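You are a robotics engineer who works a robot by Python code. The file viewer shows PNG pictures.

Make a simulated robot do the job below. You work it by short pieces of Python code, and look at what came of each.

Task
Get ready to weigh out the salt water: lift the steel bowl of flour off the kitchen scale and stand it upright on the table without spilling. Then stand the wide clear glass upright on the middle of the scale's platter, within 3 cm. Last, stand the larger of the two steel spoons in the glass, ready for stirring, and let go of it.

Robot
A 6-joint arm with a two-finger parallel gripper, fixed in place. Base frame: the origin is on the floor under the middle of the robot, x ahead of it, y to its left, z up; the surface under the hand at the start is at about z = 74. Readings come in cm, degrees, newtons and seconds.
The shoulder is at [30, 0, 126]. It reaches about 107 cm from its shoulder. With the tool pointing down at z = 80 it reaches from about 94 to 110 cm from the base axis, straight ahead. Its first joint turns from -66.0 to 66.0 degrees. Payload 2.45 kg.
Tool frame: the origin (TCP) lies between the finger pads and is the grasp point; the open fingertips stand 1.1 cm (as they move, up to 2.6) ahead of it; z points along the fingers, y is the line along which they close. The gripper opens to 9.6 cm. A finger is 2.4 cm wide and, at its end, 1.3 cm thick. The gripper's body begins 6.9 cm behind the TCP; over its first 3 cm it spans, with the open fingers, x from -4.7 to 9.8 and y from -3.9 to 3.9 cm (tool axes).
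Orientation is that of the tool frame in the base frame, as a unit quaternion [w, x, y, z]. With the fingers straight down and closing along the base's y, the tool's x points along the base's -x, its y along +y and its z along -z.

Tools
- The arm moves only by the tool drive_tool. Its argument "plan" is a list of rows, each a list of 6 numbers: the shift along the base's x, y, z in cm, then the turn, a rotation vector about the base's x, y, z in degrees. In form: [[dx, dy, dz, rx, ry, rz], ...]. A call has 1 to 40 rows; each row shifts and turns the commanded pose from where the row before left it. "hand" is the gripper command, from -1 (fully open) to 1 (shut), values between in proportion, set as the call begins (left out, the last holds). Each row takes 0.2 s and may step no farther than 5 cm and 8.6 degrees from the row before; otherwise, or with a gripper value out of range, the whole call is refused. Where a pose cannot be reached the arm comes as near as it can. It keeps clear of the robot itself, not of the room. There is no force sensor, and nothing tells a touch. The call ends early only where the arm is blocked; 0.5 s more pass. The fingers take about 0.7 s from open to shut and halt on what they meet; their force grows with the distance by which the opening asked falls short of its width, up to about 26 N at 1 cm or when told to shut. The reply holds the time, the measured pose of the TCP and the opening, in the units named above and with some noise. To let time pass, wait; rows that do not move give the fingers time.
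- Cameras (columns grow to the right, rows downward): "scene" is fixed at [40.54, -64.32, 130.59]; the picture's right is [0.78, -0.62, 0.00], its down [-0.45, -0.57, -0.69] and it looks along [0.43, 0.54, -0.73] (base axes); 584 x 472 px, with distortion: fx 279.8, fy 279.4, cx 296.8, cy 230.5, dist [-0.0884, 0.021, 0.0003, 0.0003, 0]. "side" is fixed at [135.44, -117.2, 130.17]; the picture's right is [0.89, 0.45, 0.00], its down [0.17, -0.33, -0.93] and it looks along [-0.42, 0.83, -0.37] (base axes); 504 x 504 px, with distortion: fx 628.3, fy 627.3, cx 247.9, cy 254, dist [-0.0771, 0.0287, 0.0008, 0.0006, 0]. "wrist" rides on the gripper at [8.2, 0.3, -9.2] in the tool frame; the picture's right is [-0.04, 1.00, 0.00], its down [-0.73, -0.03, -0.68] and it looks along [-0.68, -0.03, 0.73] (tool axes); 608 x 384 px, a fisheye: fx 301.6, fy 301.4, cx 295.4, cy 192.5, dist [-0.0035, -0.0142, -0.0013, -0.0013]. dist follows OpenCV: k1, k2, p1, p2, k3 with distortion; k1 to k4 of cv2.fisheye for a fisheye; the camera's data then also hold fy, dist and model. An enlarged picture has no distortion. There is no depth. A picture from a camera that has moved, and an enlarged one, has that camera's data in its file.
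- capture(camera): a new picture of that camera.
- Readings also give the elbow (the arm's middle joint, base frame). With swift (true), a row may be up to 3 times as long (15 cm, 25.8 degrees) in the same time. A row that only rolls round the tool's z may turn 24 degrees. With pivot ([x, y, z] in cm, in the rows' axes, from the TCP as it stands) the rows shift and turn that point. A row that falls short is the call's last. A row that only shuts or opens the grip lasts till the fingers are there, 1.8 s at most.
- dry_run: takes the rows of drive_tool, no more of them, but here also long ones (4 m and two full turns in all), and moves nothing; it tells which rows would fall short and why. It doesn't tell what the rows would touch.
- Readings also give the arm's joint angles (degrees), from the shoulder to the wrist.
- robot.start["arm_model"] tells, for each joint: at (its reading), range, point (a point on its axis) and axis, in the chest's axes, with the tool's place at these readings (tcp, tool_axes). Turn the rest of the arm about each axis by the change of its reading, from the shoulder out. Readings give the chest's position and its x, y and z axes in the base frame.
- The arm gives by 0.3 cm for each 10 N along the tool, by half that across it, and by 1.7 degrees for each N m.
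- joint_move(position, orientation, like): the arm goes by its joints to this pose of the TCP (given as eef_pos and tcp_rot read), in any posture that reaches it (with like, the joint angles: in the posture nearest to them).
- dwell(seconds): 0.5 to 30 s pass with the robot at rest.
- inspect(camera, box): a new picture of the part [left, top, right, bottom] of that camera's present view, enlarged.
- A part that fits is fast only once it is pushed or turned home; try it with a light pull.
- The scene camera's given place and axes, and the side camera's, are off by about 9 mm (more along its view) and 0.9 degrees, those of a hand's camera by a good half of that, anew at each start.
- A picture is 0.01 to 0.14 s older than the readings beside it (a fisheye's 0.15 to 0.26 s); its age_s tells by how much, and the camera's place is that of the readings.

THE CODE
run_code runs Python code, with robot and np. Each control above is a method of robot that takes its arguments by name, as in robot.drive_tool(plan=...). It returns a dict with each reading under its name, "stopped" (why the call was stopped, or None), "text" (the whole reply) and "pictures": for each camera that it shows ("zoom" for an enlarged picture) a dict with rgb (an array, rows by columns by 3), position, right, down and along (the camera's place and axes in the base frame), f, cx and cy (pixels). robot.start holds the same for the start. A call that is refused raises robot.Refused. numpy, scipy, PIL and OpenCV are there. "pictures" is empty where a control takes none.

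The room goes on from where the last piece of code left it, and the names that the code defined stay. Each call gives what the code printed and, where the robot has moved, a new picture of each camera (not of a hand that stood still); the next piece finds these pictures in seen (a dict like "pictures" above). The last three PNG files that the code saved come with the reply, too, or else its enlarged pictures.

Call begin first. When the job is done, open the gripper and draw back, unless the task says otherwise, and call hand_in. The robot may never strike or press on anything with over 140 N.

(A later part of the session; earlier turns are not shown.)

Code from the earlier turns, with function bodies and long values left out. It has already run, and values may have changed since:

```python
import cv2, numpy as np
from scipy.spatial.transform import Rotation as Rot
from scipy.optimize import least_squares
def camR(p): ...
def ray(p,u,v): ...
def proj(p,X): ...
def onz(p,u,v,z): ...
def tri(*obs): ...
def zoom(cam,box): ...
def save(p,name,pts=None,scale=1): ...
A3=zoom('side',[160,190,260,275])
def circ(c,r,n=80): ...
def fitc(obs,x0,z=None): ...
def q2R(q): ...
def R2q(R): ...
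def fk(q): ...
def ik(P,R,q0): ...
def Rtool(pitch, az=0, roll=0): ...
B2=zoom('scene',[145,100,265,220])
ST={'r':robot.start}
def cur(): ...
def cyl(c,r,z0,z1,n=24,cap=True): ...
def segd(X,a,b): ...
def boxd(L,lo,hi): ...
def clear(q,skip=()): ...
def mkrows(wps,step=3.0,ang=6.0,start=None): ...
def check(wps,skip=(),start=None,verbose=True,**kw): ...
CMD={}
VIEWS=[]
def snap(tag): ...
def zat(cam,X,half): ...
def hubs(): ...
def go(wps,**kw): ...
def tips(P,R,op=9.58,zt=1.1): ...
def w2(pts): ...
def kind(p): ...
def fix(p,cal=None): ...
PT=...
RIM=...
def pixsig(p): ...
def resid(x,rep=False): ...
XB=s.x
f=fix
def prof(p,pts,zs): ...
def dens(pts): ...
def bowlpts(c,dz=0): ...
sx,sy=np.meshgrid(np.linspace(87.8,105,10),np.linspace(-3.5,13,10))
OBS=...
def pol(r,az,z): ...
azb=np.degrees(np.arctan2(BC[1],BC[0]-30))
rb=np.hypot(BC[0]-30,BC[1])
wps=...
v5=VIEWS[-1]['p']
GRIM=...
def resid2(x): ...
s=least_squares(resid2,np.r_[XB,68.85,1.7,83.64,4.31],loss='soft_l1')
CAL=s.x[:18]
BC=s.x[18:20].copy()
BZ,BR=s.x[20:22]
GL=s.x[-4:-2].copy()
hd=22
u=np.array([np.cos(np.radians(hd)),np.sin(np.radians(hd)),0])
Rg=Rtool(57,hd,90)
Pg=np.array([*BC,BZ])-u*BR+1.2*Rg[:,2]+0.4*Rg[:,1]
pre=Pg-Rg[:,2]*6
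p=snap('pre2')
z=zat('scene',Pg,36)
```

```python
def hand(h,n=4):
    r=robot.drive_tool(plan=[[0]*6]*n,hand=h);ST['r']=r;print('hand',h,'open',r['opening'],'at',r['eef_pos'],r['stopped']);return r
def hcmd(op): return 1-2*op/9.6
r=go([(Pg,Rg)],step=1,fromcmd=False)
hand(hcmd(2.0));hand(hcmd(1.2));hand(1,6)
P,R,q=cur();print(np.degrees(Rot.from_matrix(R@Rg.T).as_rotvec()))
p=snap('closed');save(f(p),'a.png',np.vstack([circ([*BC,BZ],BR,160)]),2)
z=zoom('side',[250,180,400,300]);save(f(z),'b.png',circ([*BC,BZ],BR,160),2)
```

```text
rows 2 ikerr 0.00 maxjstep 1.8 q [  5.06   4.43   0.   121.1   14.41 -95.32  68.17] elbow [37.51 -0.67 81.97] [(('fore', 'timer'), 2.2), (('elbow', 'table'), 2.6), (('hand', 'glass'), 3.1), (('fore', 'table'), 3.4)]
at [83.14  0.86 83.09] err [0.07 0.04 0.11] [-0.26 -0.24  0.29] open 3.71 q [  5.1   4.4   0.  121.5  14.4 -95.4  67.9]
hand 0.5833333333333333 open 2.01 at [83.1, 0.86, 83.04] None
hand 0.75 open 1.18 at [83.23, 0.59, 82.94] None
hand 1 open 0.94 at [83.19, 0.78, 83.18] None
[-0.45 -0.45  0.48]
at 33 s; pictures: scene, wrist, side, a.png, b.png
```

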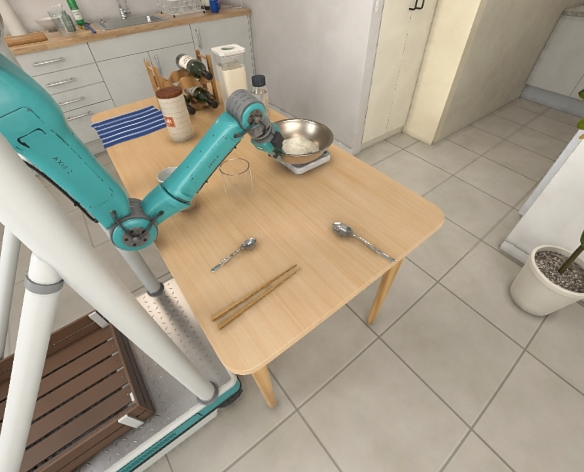

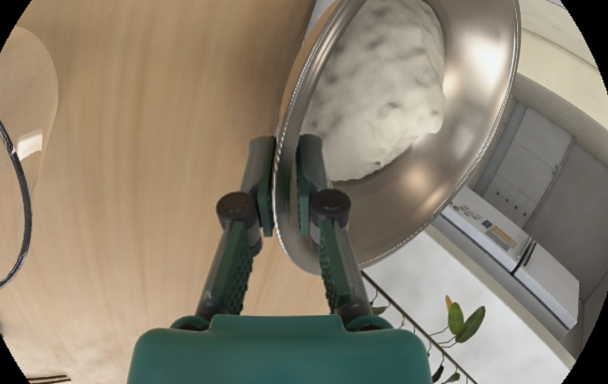

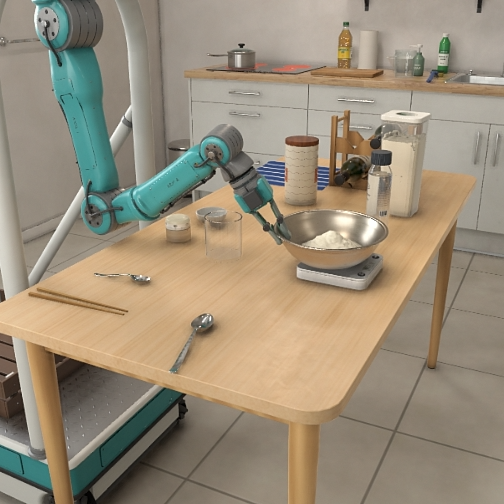

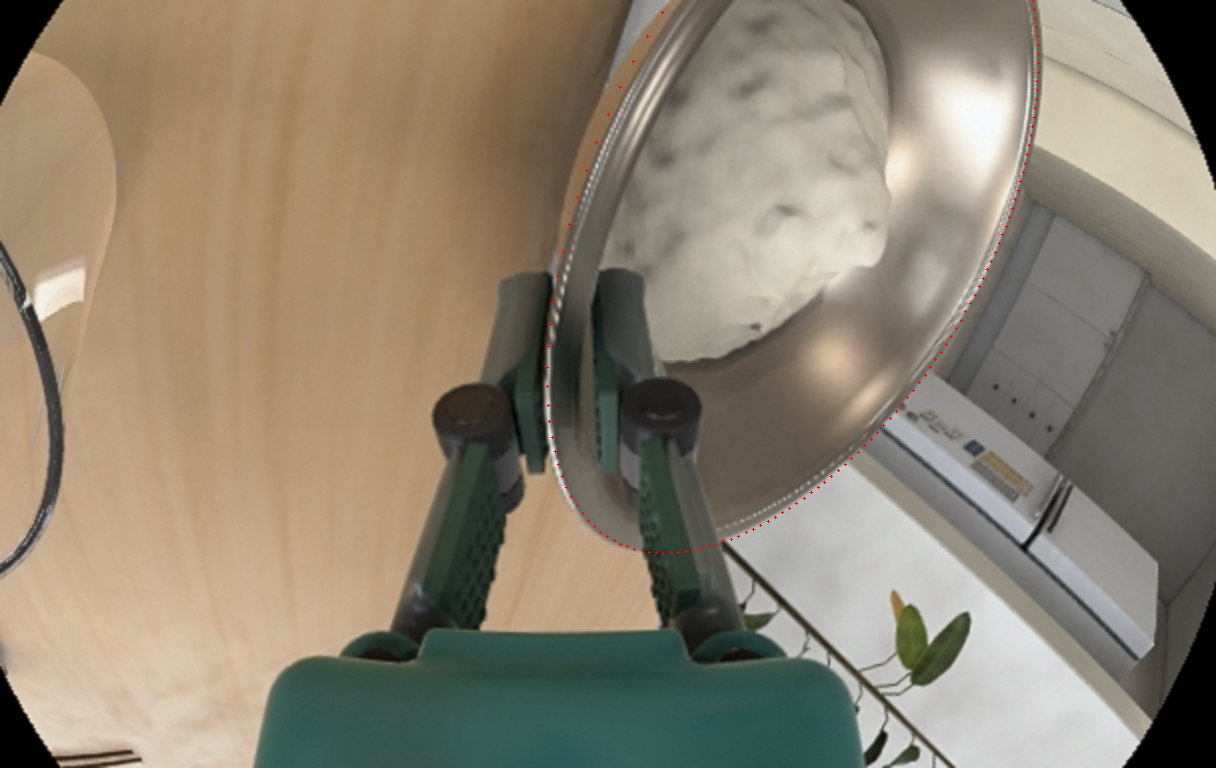

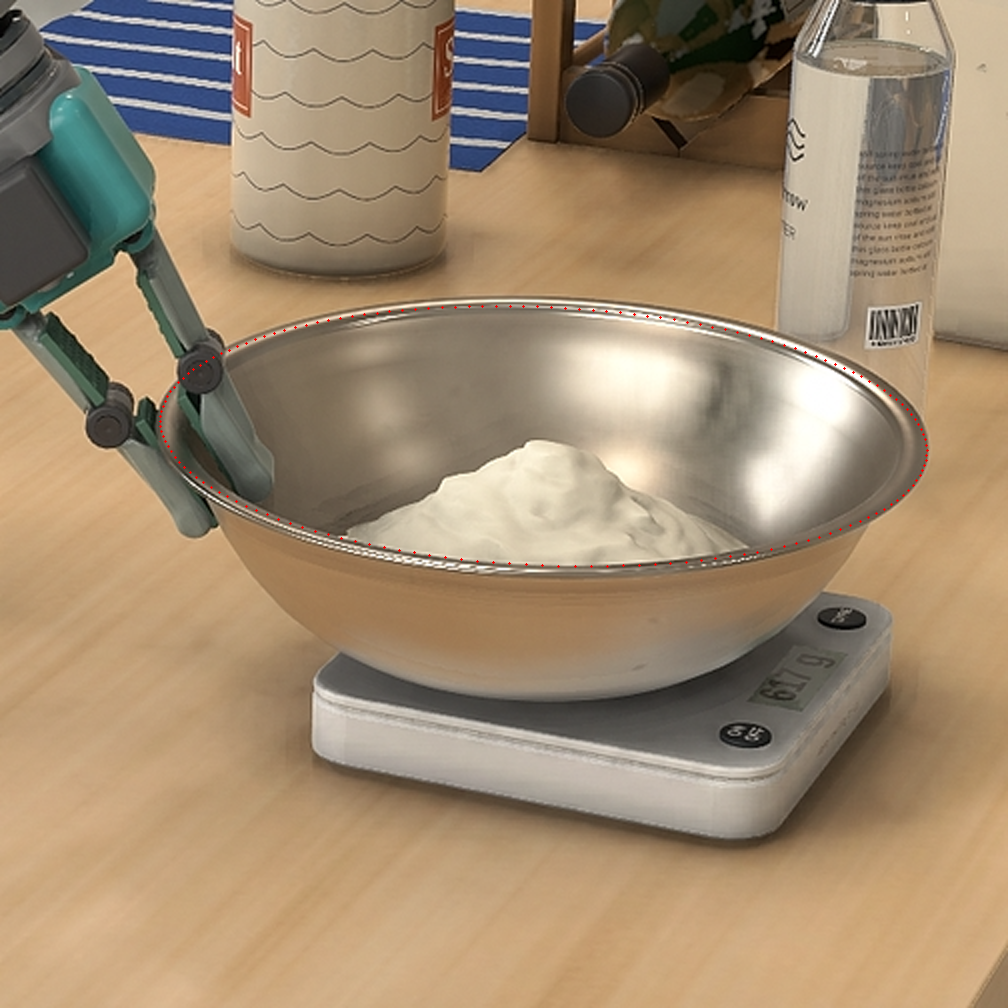

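```python
P0=CMD['P'].copy();R0=CMD['R'].copy();Pm0,Rm0,_=cur()
r=go([(P0+[0,0,0.6],R0)],step=0.2,skip=('bowl',))
r=go([(P0+[0,0,2.5],R0)],step=0.4,skip=('bowl',))
p=snap('lift');save(f(p),'a.png',np.vstack([circ([*BC,BZ+2.5],BR,160)]),2)
L1=zoom('side',[250,180,400,300]);save(f(L1),'b.png',circ([*BC,BZ+2.5],BR,160),2)
L2=zoom('scene',[245,95,345,185]);save(f(L2),'c.png',circ([*BC,BZ+2.5],BR,160),2)
```

```text
rows 3 ikerr 0.00 maxjstep 0.7 q [  5.06   4.84   0.   121.6   14.43 -96.2   68.4 ] elbow [37.82 -0.69 82.02] [(('fore', 'timer'), 2.3), (('elbow', 'table'), 2.5), (('hand', 'glass'), 3.3), (('fore', 'table'), 3.3)]
at [83.36  0.77 83.65] err [ 0.29 -0.05  0.07] [-0.26  0.03  0.39] open 0.94 q [  5.2   5.1   0.  121.8  14.4 -96.7  68. ]
rows 5 ikerr 0.00 maxjstep 0.6 q [  5.06   6.22   0.   123.11  14.53 -99.    69.13] elbow [38.88 -0.79 82.22] [(('fore', 'timer'), 2.4), (('elbow', 'table'), 2.5), (('fore', 'table'), 3.2), (('hand', 'glass'), 4.0)]
at [83.22  0.73 85.58] err [ 0.15 -0.09  0.1 ] [-0.32 -0.12  0.09] open 0.88 q [  5.    6.5   0.  123.4  14.3 -99.5  69. ]
at 37 s; pictures: scene, wrist, side, a.png, b.png, c.png
```

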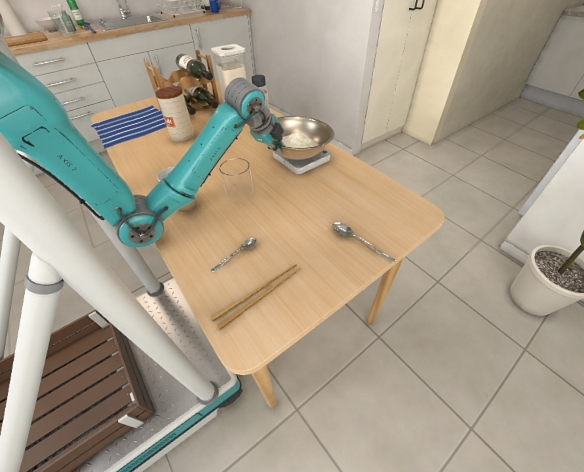

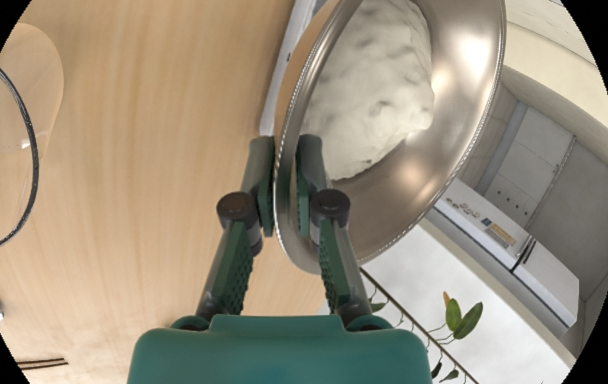

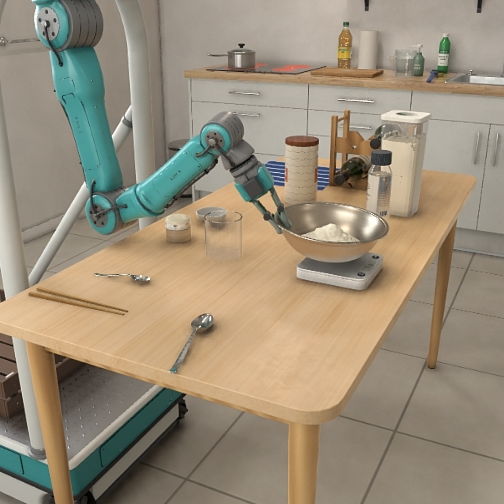

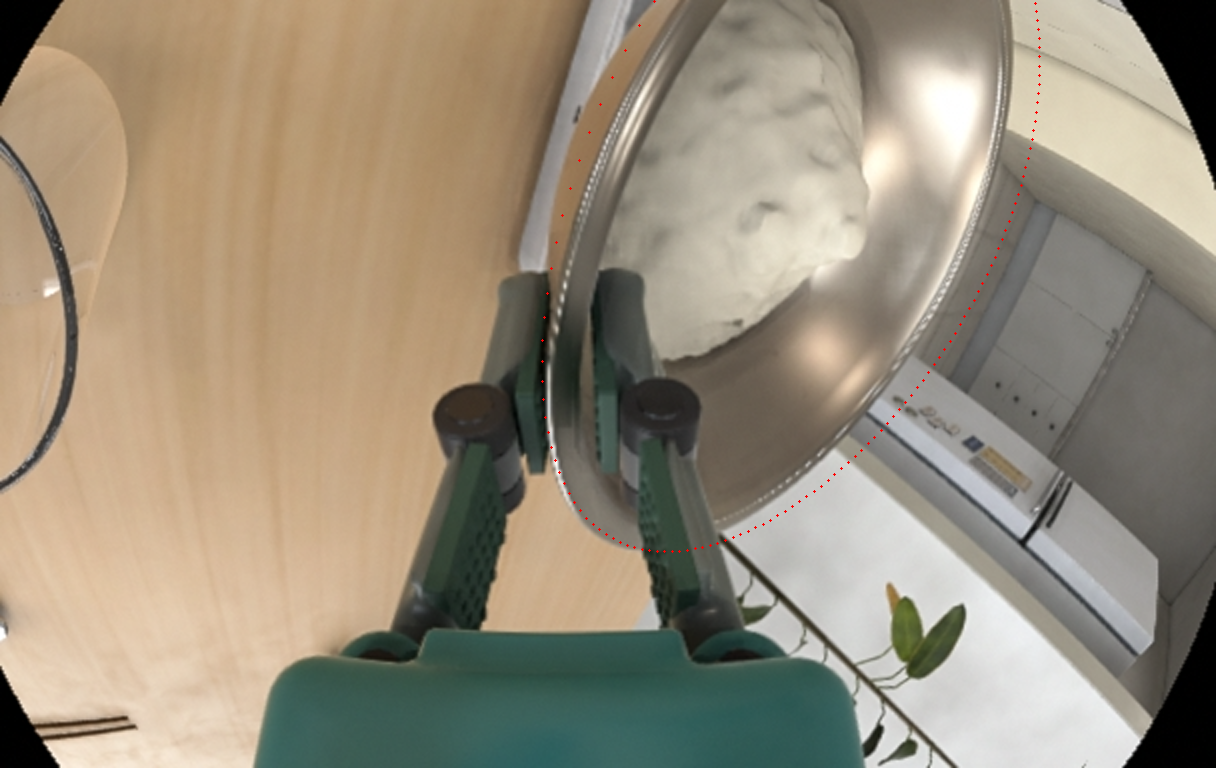

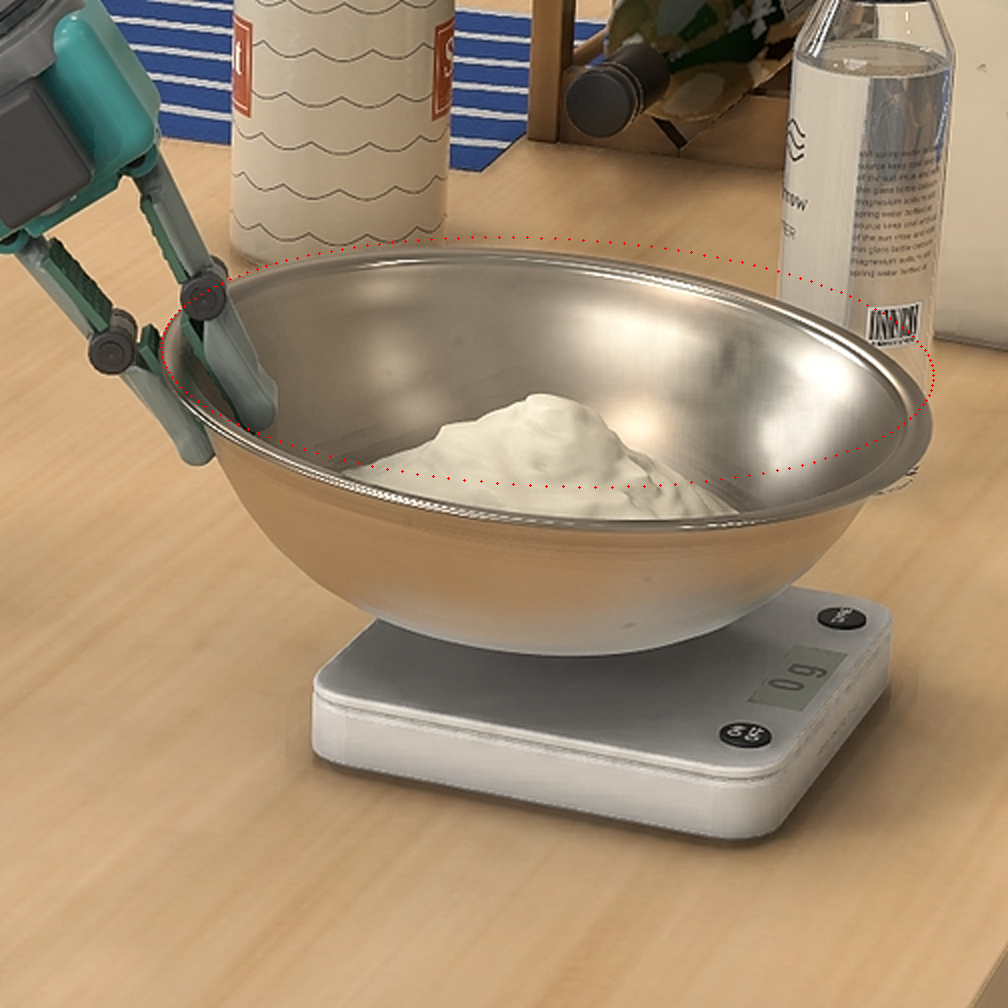

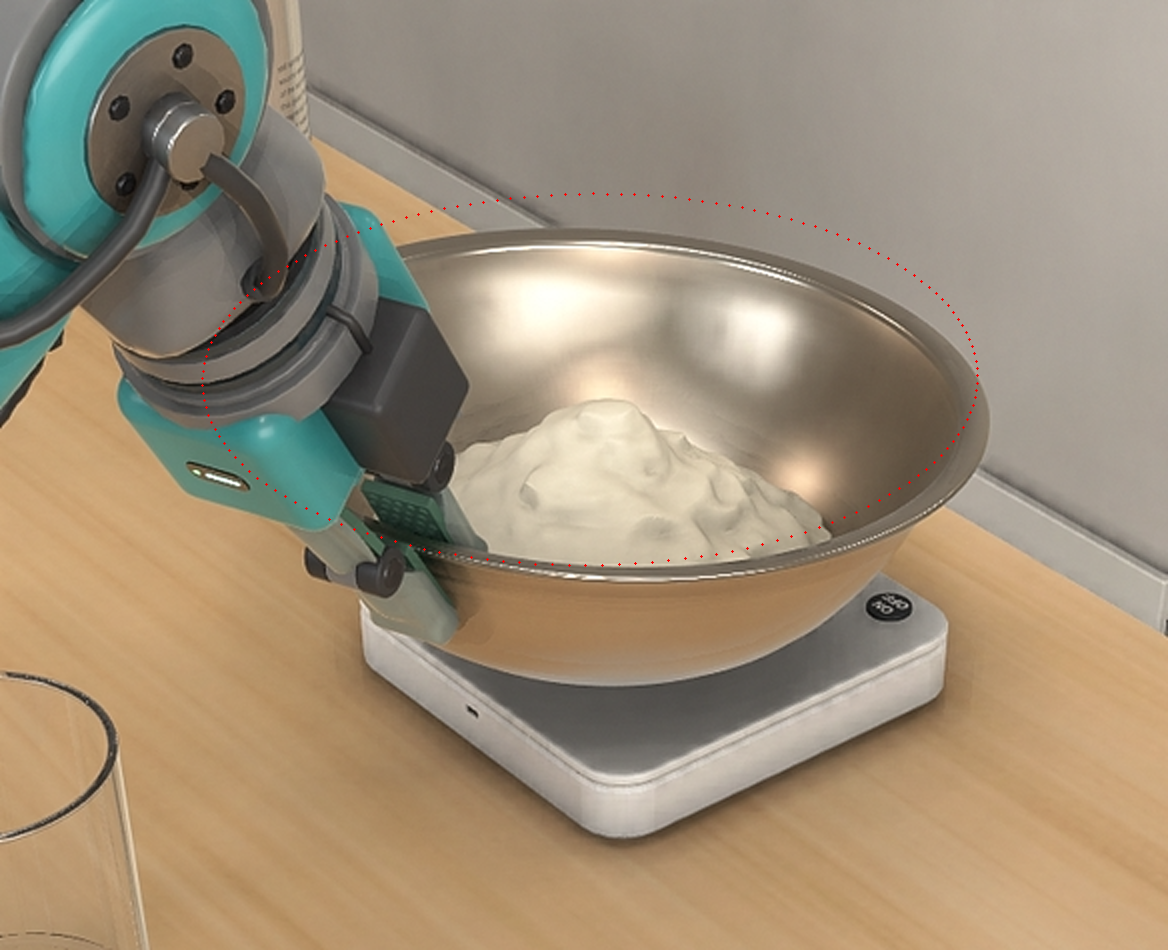

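```python
def fit_tilt(obs,c0,r):
    def res(x):
        n=np.array([x[3],x[4],1.]);n/=np.linalg.norm(n);out=[]
        C=x[:3];a=np.cross(n,[0,1,0]);a/=np.linalg.norm(a);b=np.cross(n,a)
        t=np.linspace(0,2*np.pi,1441);X=C+r*(np.cos(t)[:,None]*a+np.sin(t)[:,None]*b)
        for p,pts in obs:
            for u,v in pts:
                o,d=ray(p,u,v);D=X-o;E=D-(D@d)[:,None]*d;k=np.argmin((E**2).sum(1))
                tg=np.cross(n,X[k]-C);m=np.cross(tg,d);m/=np.linalg.norm(m);out.append(E[k]@m)
        return out
    s=least_squares(res,np.r_[c0,0,0],diff_step=None);n=np.array([s.x[3],s.x[4],1]);return s.x[:3],n/np.linalg.norm(n),np.round(s.fun,2)
C,n,e=fit_tilt([(f(L1),w2([(400,250),(700,283),(932,425),(860,500),(620,532),(400,503)])),(f(L2),w2([(560,228),(800,265),(989,420),(900,533),(640,583)])),(f(p),w2([(548,400),(568,250),(1013,40),(990,180),(900,370),(790,490)]))],[*BC,85.4],BR)
print(C,n,e,np.degrees(np.arccos(n[2])))
Pm,Rm,_=cur();Cb=Rm.T@(C-Pm);nb=Rm.T@n;print(Cb,nb)
ax=np.cross(n,[0,0,1]);Rl=Rot.from_rotvec(ax/np.linalg.norm(ax)*np.arccos(n[2])).as_matrix()@CMD['R']
r=go([(P0+[0,0,4.0],Rl)],step=0.3,ang=0.7,skip=('bowl',))
Pm,Rm,_=cur();C=Pm+Rm@Cb;print(C,Rm@nb)
p=snap('lift2');save(f(p),'a.png',circ(C,BR,160),2)
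L1=zoom('side',[250,180,400,300]);save(f(L1),'b.png',circ(C,BR,160),2)
```

```text
[93.7   4.39 85.54] [ 0.07 -0.    1.  ] [ 0.03 -0.07  0.04  0.01  0.01 -0.    0.09 -0.02 -0.09  0.03  0.08 -0.04  0.    0.03 -0.11  0.06  0.08] 3.8128523208205807
[-0.55  9.27  6.07] [-0.03  0.59 -0.8 ]
rows 6 ikerr 0.00 maxjstep 0.9 q [  5.11   5.4    0.   125.43  14.58 -96.75  68.58] elbow [38.25 -0.74 82.1 ] [(('elbow', 'table'), 2.5), (('fore', 'timer'), 2.9), (('fore', 'table'), 3.2), (('elbow', 'timer'), 5.3)]
at [83.2   0.95 87.02] err [0.13 0.13 0.04] [-0.28 -0.26  0.08] open 0.88 q [  5.    5.4   0.  125.8  14.3 -96.9  68.5]
[93.65  4.62 87.69] [-0. -0.  1.]
at 39 s; pictures: scene, wrist, side, a.png, b.png
```

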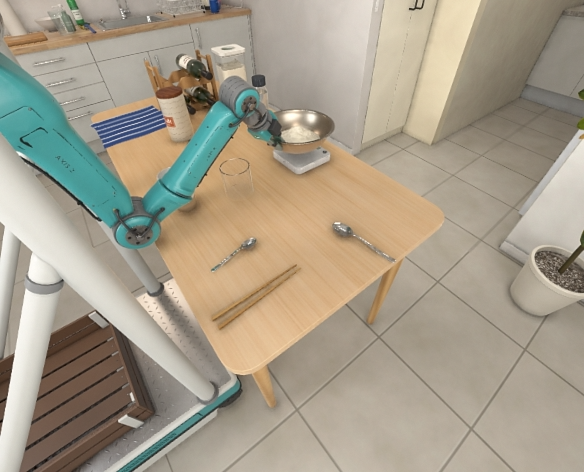

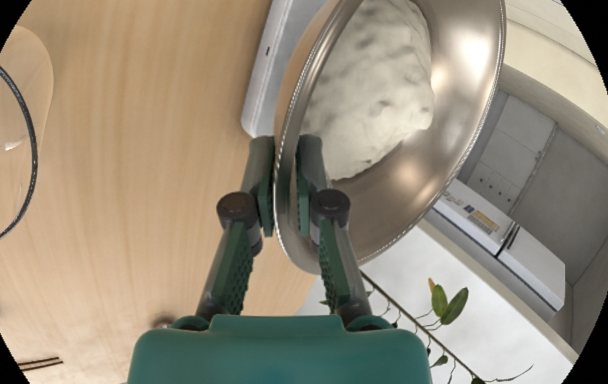

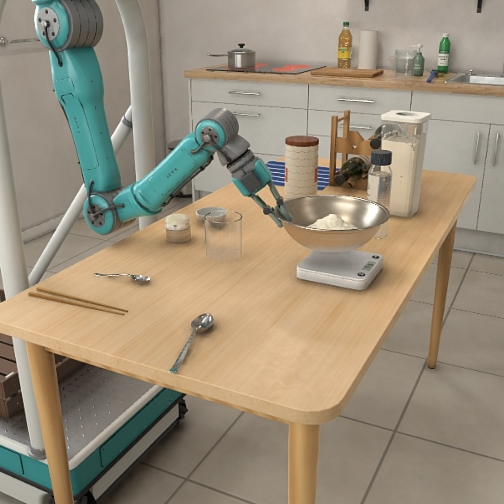

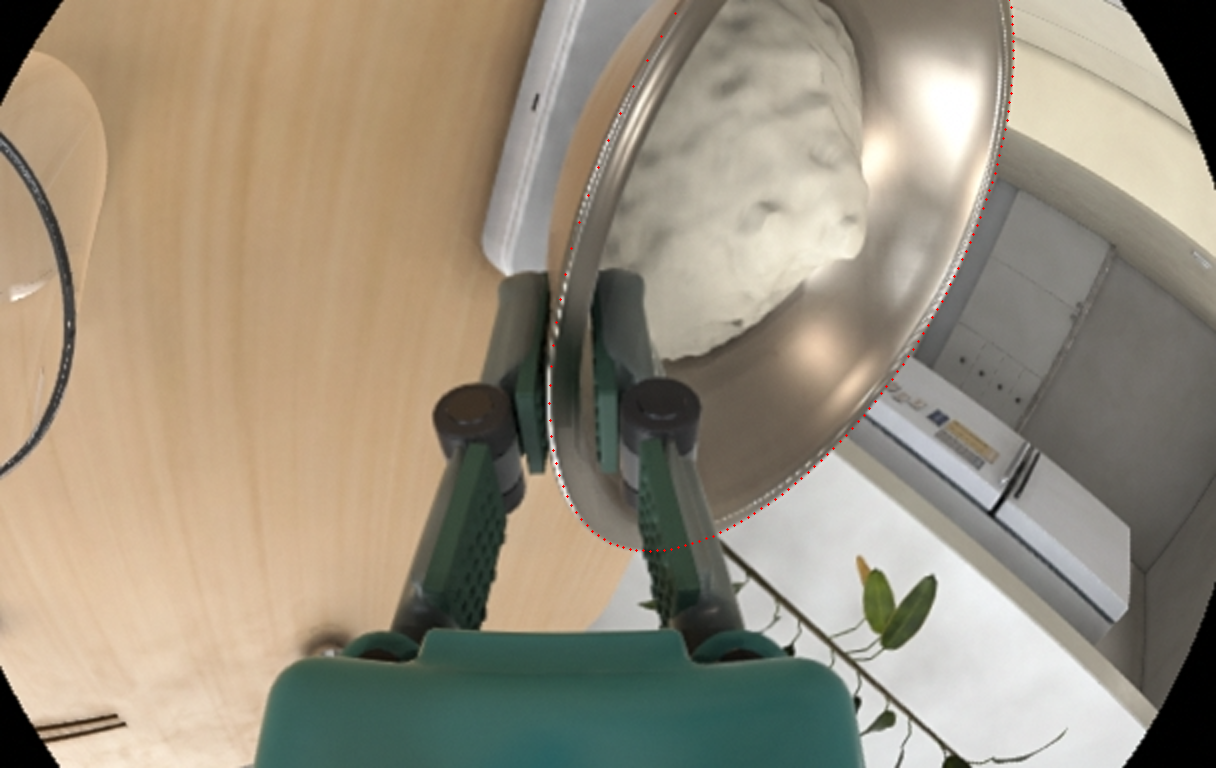

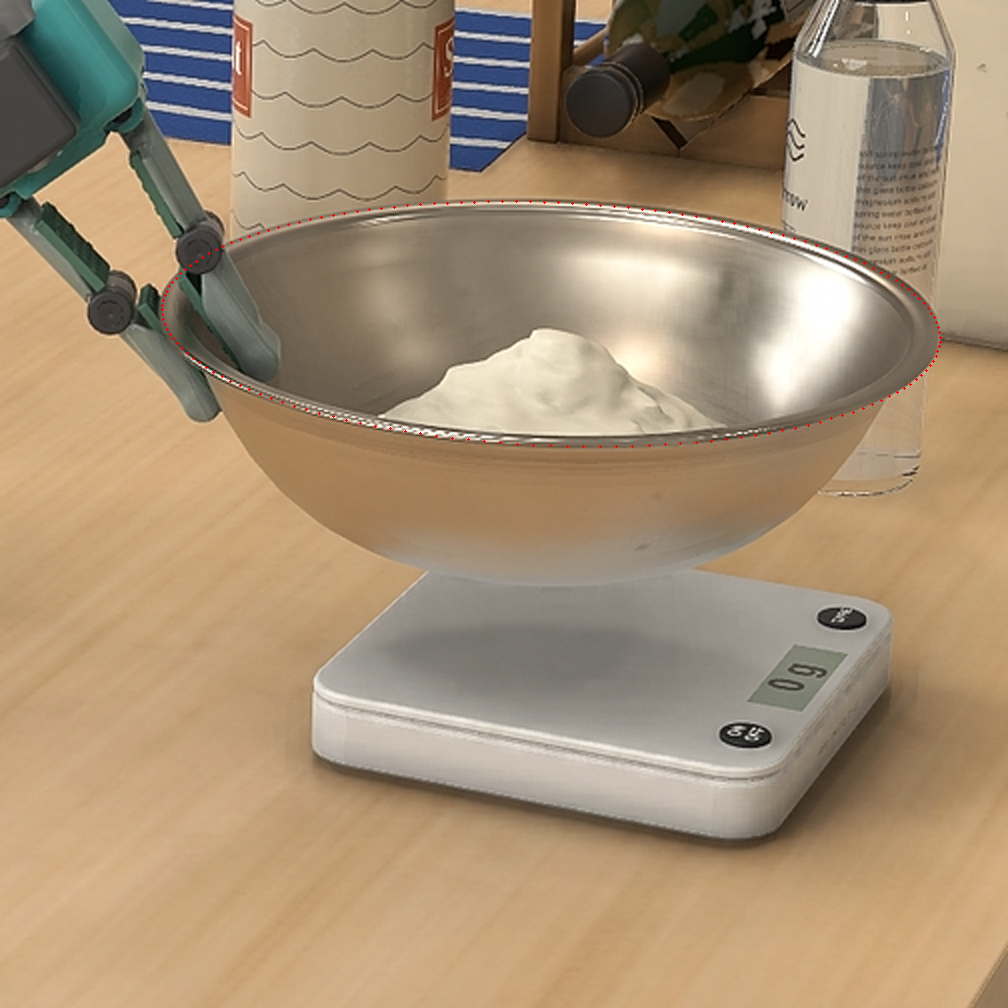

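```python
def ease(P1,R1,P2,R2,n):
    rv=Rot.from_matrix(R2@R1.T).as_rotvec();out=[]
    for i in range(1,n+1):
        s=(1-np.cos(np.pi*i/n))/2;out.append((np.array(P1)+(np.array(P2)-P1)*s,Rot.from_rotvec(rv*s).as_matrix()@R1))
    return out
def Rz(a): return Rot.from_euler('z',a,degrees=True).as_matrix()
BT=np.array([98.5,-22.0]);R2=Rz(-30)@CMD['R']
P2=np.array([*BT,87.7])-R2@Cb;print(P2)
r=go(ease(CMD['P'],CMD['R'],P2,R2,28),skip=('bowl',))
P3=P2+[0,0,-5.1]
r=go(ease(CMD['P'],CMD['R'],P3,R2,12),skip=('bowl',))
Pm,Rm,_=cur();C=Pm+Rm@Cb;print(C,Rm@nb)
p=snap('over');save(f(p),'a.png',circ(C,BR,160),2)
L1=zat('side',C-[0,0,2],85);save(f(L1),'b.png',circ(C,BR,160),2)
L2=zat('scene',C-[0,0,2],60);save(f(L2),'c.png',circ(C,BR,160),2)
```

```text
[ 87.62 -19.93  87.06]
rows 28 ikerr 0.00 maxjstep 0.9 q [ 21.5   13.54   0.   114.63   6.67 -92.21  78.44] elbow [43.41 -5.29 83.72] [(('elbow', 'table'), 2.4), (('fore', 'timer'), 3.2), (('fore', 'table'), 3.2), (('elbow', 'timer'), 3.7)]
at [ 87.7  -19.96  86.99] err [ 0.08 -0.03 -0.07] [-0.14  0.09  0.21] open 0.88 q [ 21.6  13.5   0.  115.    6.9 -92.3  78.1]
rows 12 ikerr 0.00 maxjstep 0.9 q [ 21.5   10.34   0.   110.65   6.69 -85.08  77.6 ] elbow [41.2  -4.41 82.98] [(('elbow', 'table'), 3.1), (('fore', 'table'), 3.7), (('elbow', 'timer'), 4.4), (('fore', 'timer'), 6.9)]
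at [ 87.58 -20.04  81.88] err [-0.04 -0.11 -0.08] [-0.2  -0.05  0.37] open 0.88 q [ 21.6  10.2   0.  111.1   6.9 -85.2  77.2]
[ 98.48 -22.04  82.54] [-0. -0.  1.]
at 48 s; pictures: scene, wrist, side, a.png, b.png, c.png
```

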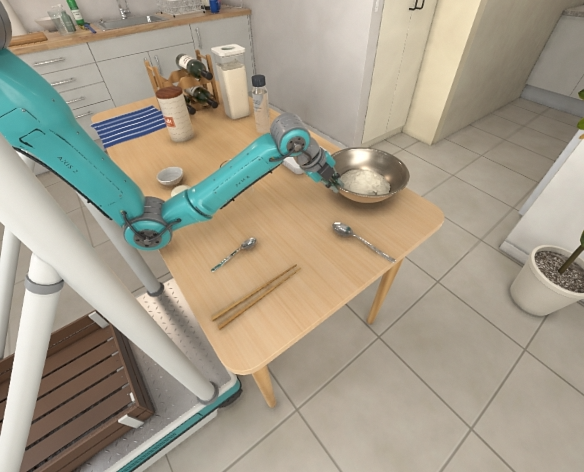

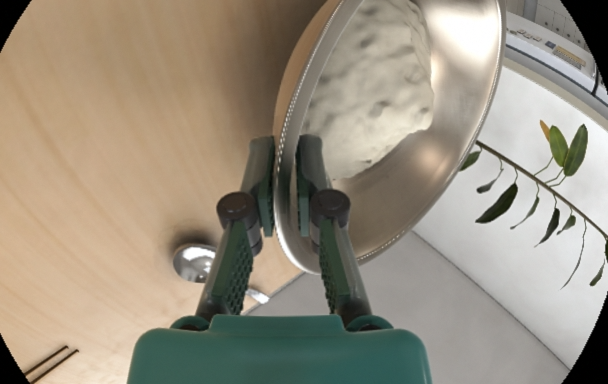

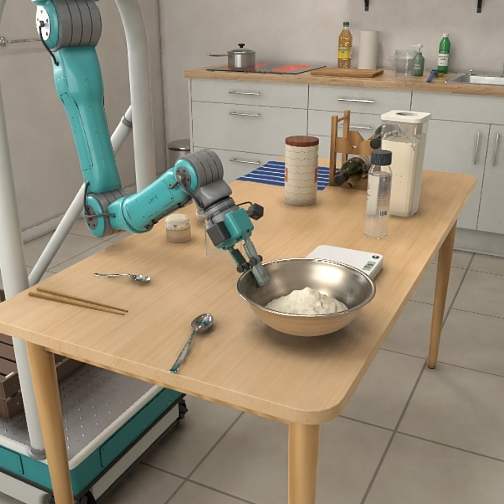

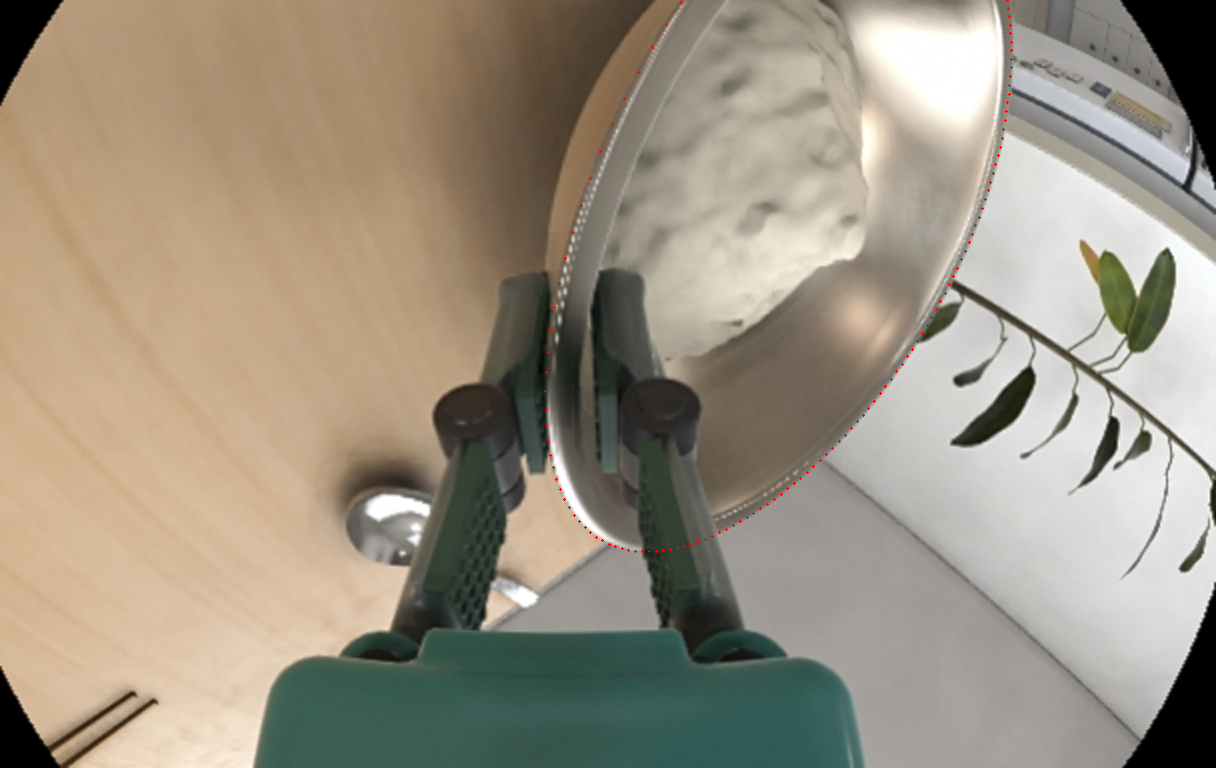

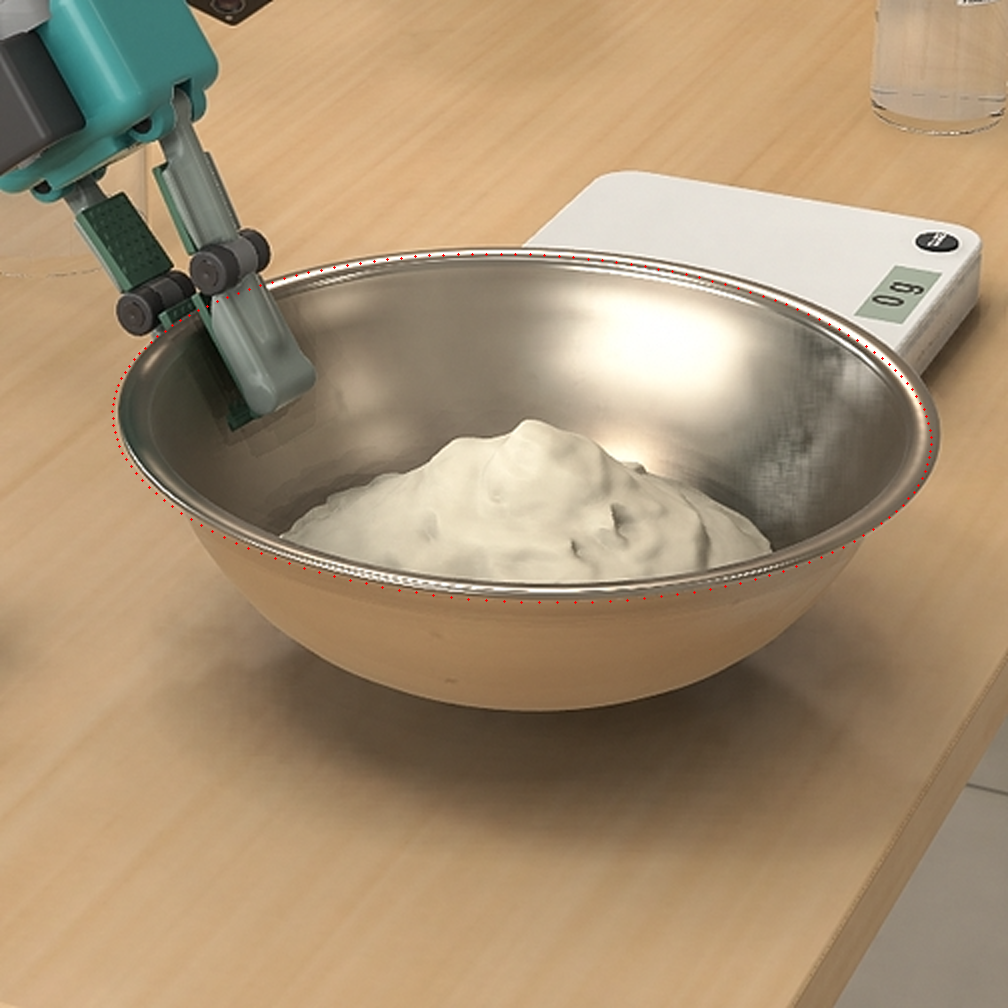

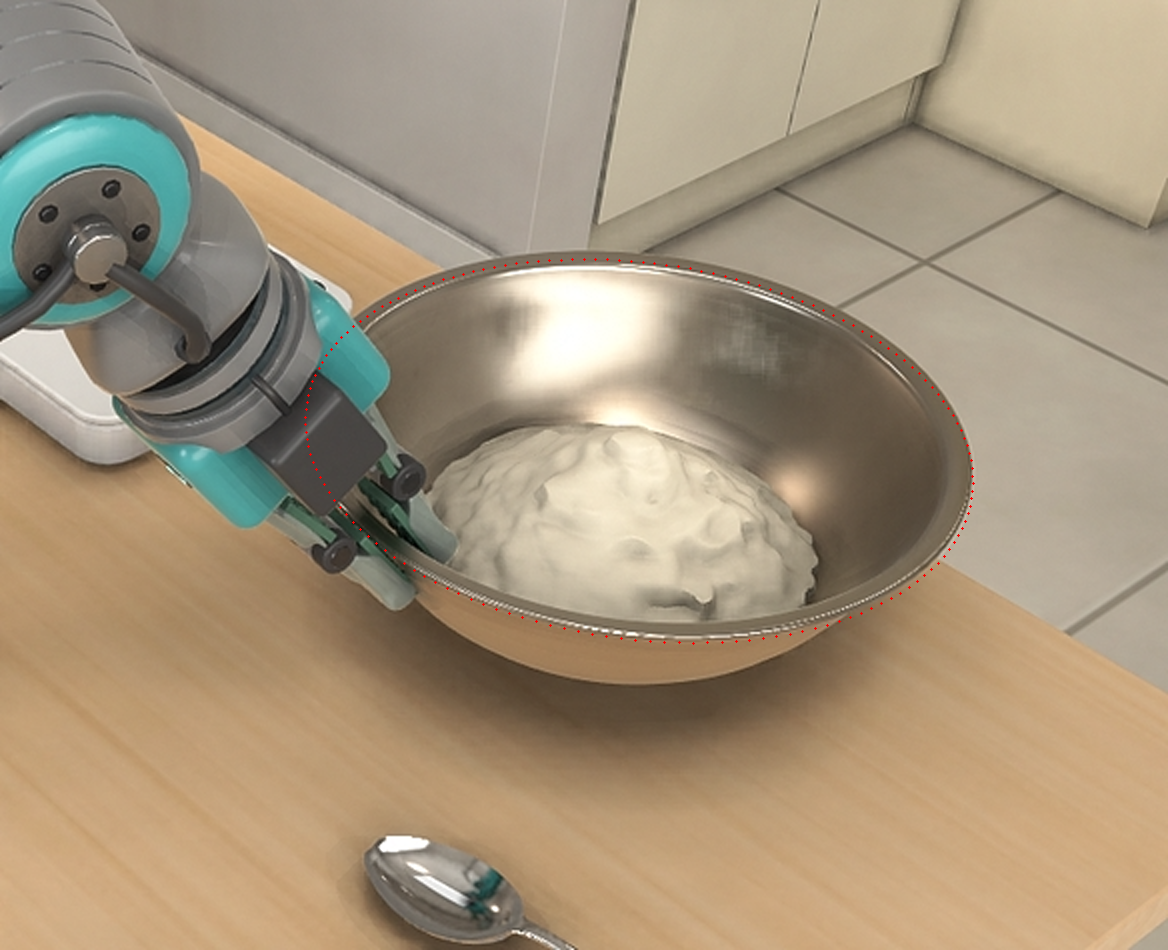

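```python
ref=VIEWS[-1]['p']['rgb']
def rimshift(p):
    g=lambda im: cv2.cvtColor(im,cv2.COLOR_RGB2GRAY).astype(np.float32)
    a=g(ref)[60:130,385:440];b=g(p['rgb'])[50:140,370:460]
    m=cv2.matchTemplate(b,a,cv2.TM_CCOEFF_NORMED);_,v,_,(x,y)=cv2.minMaxLoc(m)
    sub=(m[y,x-1]-m[y,x+1])/(2*(m[y,x-1]-2*m[y,x]+m[y,x+1]))
    return x+sub-15,y-10,v
for dz in (1.0,.25,.25,.2,.2):
    r=go([(CMD['P']+[0,0,-dz],R2)],step=0.2,skip=('bowl',))
    p=snap('down');sh=rimshift(p);print('shift',sh)
    if sh[0]>1.5: break
Pm,Rm,_=cur();C=Pm+Rm@Cb;print(C)
L1=zat('side',C-[0,0,2],85);save(f(L1),'b.png',circ(C,BR,160),2)
```

```text
rows 5 ikerr 0.00 maxjstep 0.6 q [ 21.5    9.81   0.   109.78   6.7  -83.68  77.44] elbow [40.82 -4.27 82.87] [(('elbow', 'table'), 3.0), (('fore', 'table'), 3.6), (('elbow', 'timer'), 4.7), (('fore', 'timer'), 6.9)]
at [ 87.58 -19.84  80.91] err [-0.04  0.09 -0.05] [-0.2  -0.05  0.37] open 0.88 q [ 21.6   9.7   0.  110.2   6.9 -83.8  77.1]
shift (np.float32(-0.017608643), 0, 0.997107982635498)
rows 2 ikerr 0.00 maxjstep 0.5 q [ 21.5    9.68   0.   109.55   6.71 -83.33  77.39] elbow [40.73 -4.23 82.84] [(('elbow', 'table'), 2.9), (('fore', 'table'), 3.5), (('elbow', 'timer'), 4.8), (('fore', 'timer'), 6.8)]
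at [ 87.68 -19.93  80.61] err [ 0.06 -0.   -0.1 ] [-0.2  -0.05  0.37] open 0.88 q [ 21.6   9.6   0.  109.9   6.9 -83.5  77. ]
shift (np.float32(-0.10527134), 0, 0.9973369836807251)
rows 2 ikerr 0.00 maxjstep 0.5 q [ 21.5    9.55   0.   109.33   6.71 -82.98  77.35] elbow [40.64 -4.19 82.82] [(('elbow', 'table'), 2.9), (('fore', 'table'), 3.5), (('elbow', 'timer'), 4.8), (('fore', 'timer'), 6.8)]
at [ 87.75 -20.01  80.49] err [ 0.13 -0.08  0.03] [-0.2  -0.05  0.37] open 0.88 q [ 21.7   9.6   0.  109.6   6.9 -83.2  76.9]
shift (np.float32(-0.10119057), 0, 0.9967838525772095)
rows 2 ikerr 0.00 maxjstep 0.4 q [ 21.5    9.45   0.   109.15   6.72 -82.7   77.32] elbow [40.57 -4.17 82.8 ] [(('elbow', 'table'), 2.9), (('fore', 'table'), 3.5), (('elbow', 'timer'), 4.8), (('fore', 'timer'), 6.8)]
at [ 87.61 -19.86  80.46] err [-0.01  0.07  0.2 ] [-0.16 -0.49  0.4 ] open 0.88 q [ 21.7   9.2   0.  109.7   7.1 -82.5  76.7]
shift (np.float32(0.13838577), 0, 0.9950578808784485)
rows 2 ikerr 0.00 maxjstep 0.6 q [ 21.5    9.35   0.   108.96   6.72 -82.42  77.29] elbow [40.5  -4.14 82.78] [(('elbow', 'table'), 2.9), (('fore', 'table'), 3.5), (('elbow', 'timer'), 4.8), (('fore', 'timer'), 6.8)]
at [ 87.58 -19.82  80.42] err [-0.04  0.11  0.36] [-0.36 -0.77  0.17] open 0.88 q [ 21.6   9.    0.  109.8   6.9 -82.1  76.9]
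shift (np.float32(0.5171194), 0, 0.98726487159729)
[ 98.46 -21.86  81.22]
at 55 s; pictures: scene, wrist, side, b.png
```

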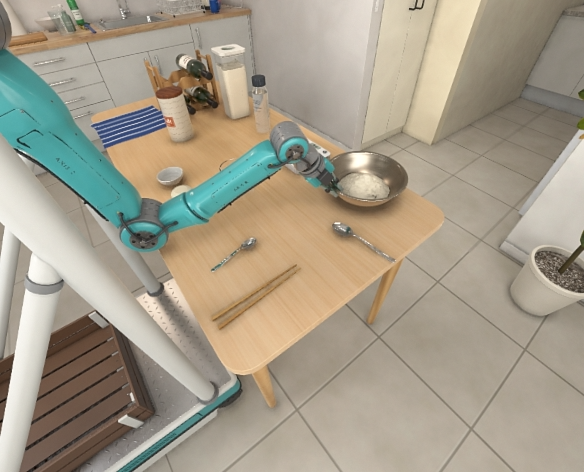

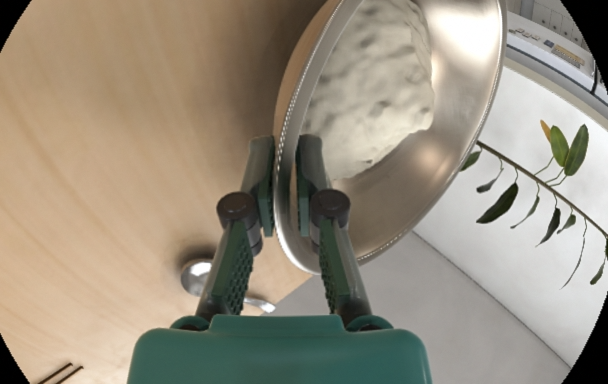

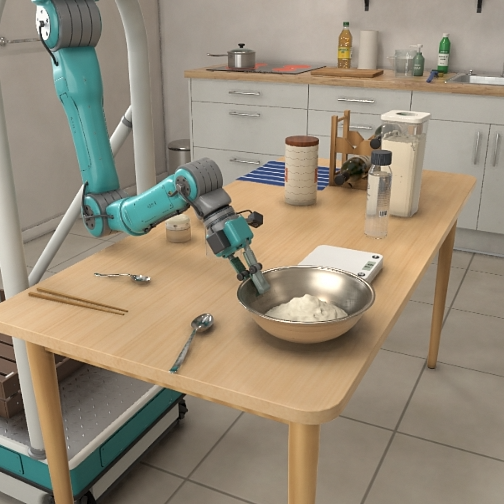

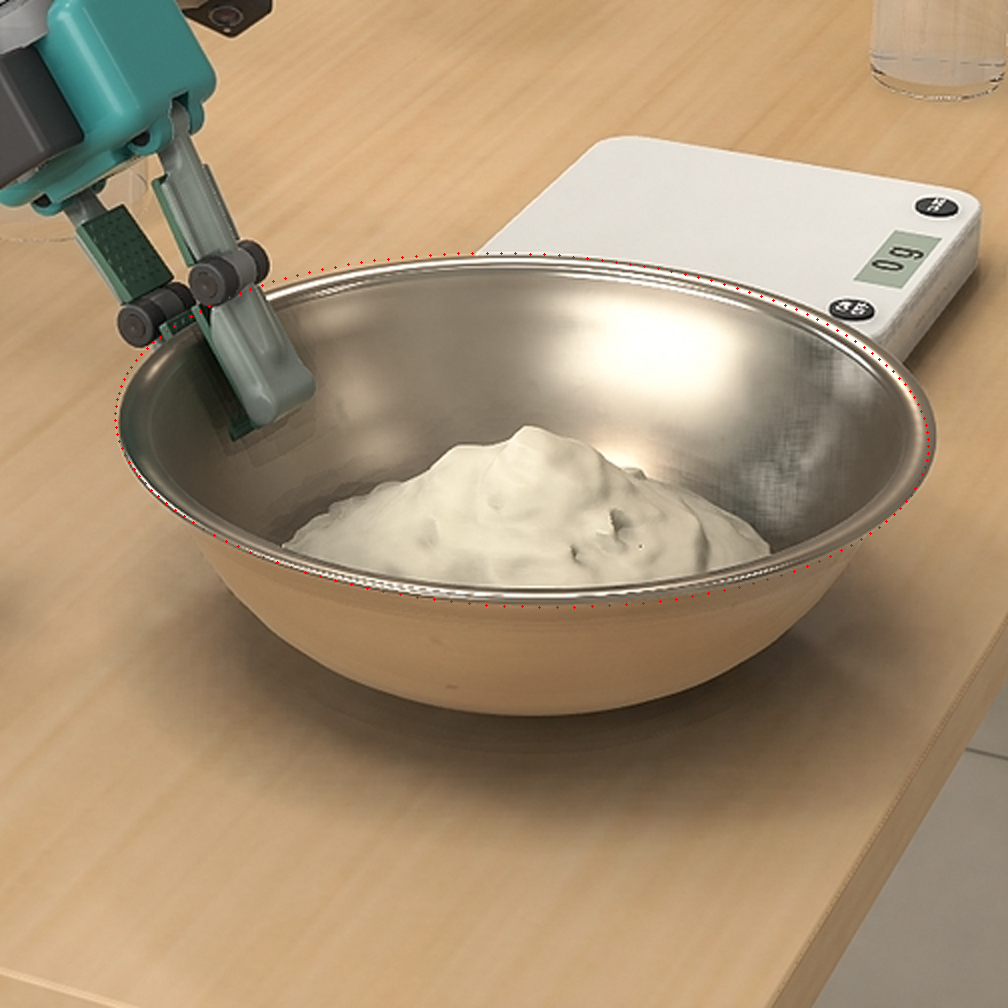

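```python
r=go([(CMD['P']+[0,0,0.2],R2)],step=0.2,skip=('bowl',))
hand(hcmd(0.6),3);hand(hcmd(1.1),3);hand(hcmd(1.8),3);hand(hcmd(3.4),4)
OBS['bowl']=bowlpts(BT,-2.6)
r=go([(CMD['P']-R2[:,2]*7,R2)],step=1.0)
r=go([(CMD['P']+[-1,0,5],R2)],step=2.0)
p=snap('out');save(f(p),'a.png',circ([*BT,81.15],BR,160),2)
L1=zoom('side',[225,215,395,385]);save(f(L1),'b.png',circ([*BT,81.15],BR,160),2)
L2=zoom('scene',[255,110,355,200]);save(f(L2),'c.png',None,2)
```

```text
rows 2 ikerr 0.00 maxjstep 0.7 q [ 21.5    9.45   0.   109.15   6.72 -82.7   77.32] elbow [40.57 -4.17 82.8 ] [(('elbow', 'table'), 2.9), (('fore', 'table'), 3.5), (('elbow', 'timer'), 4.8), (('fore', 'timer'), 6.8)]
at [ 87.75 -19.9   80.25] err [ 0.13  0.03 -0.01] [-0.44 -0.5   0.21] open 0.95 q [ 21.5   9.2   0.  109.8   6.8 -82.4  77. ]
hand 0.875 open 0.87 at [87.71, -20.01, 80.41] None
hand 0.7708333333333333 open 1.17 at [87.74, -19.87, 80.3] None
hand 0.625 open 1.85 at [87.69, -19.87, 80.27] None
hand 0.29166666666666663 open 3.34 at [87.71, -19.95, 80.23] None
rows 7 ikerr 0.00 maxjstep 1.6 q [ 22.56   8.1    0.   120.07   7.29 -92.32  77.61] elbow [39.55 -3.97 82.54] [(('elbow', 'table'), 2.6), (('fore', 'table'), 3.4), (('elbow', 'timer'), 4.9), (('hand', 'bowl'), 6.4)]
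at [ 83.59 -19.09  85.95] err [0.07 0.1  0.06] [-0.29  0.1   0.16] open 3.34 q [ 22.4   8.    0.  120.5   7.  -92.5  77.4]
rows 3 ikerr 0.00 maxjstep 2.6 q [  23.07   11.14    0.    124.9     7.71 -100.16   78.26] elbow [41.62 -4.95 83.15] [(('elbow', 'table'), 2.8), (('fore', 'table'), 3.5), (('elbow', 'timer'), 5.0), (('fore', 'timer'), 7.7)]
at [ 82.63 -19.11  90.83] err [ 0.11  0.08 -0.06] [-0.29  0.1   0.16] open 3.34 q [  22.9   11.1    0.   125.3    7.4 -100.3   78. ]
at 64 s; pictures: scene, wrist, side, a.png, b.png, c.png
```

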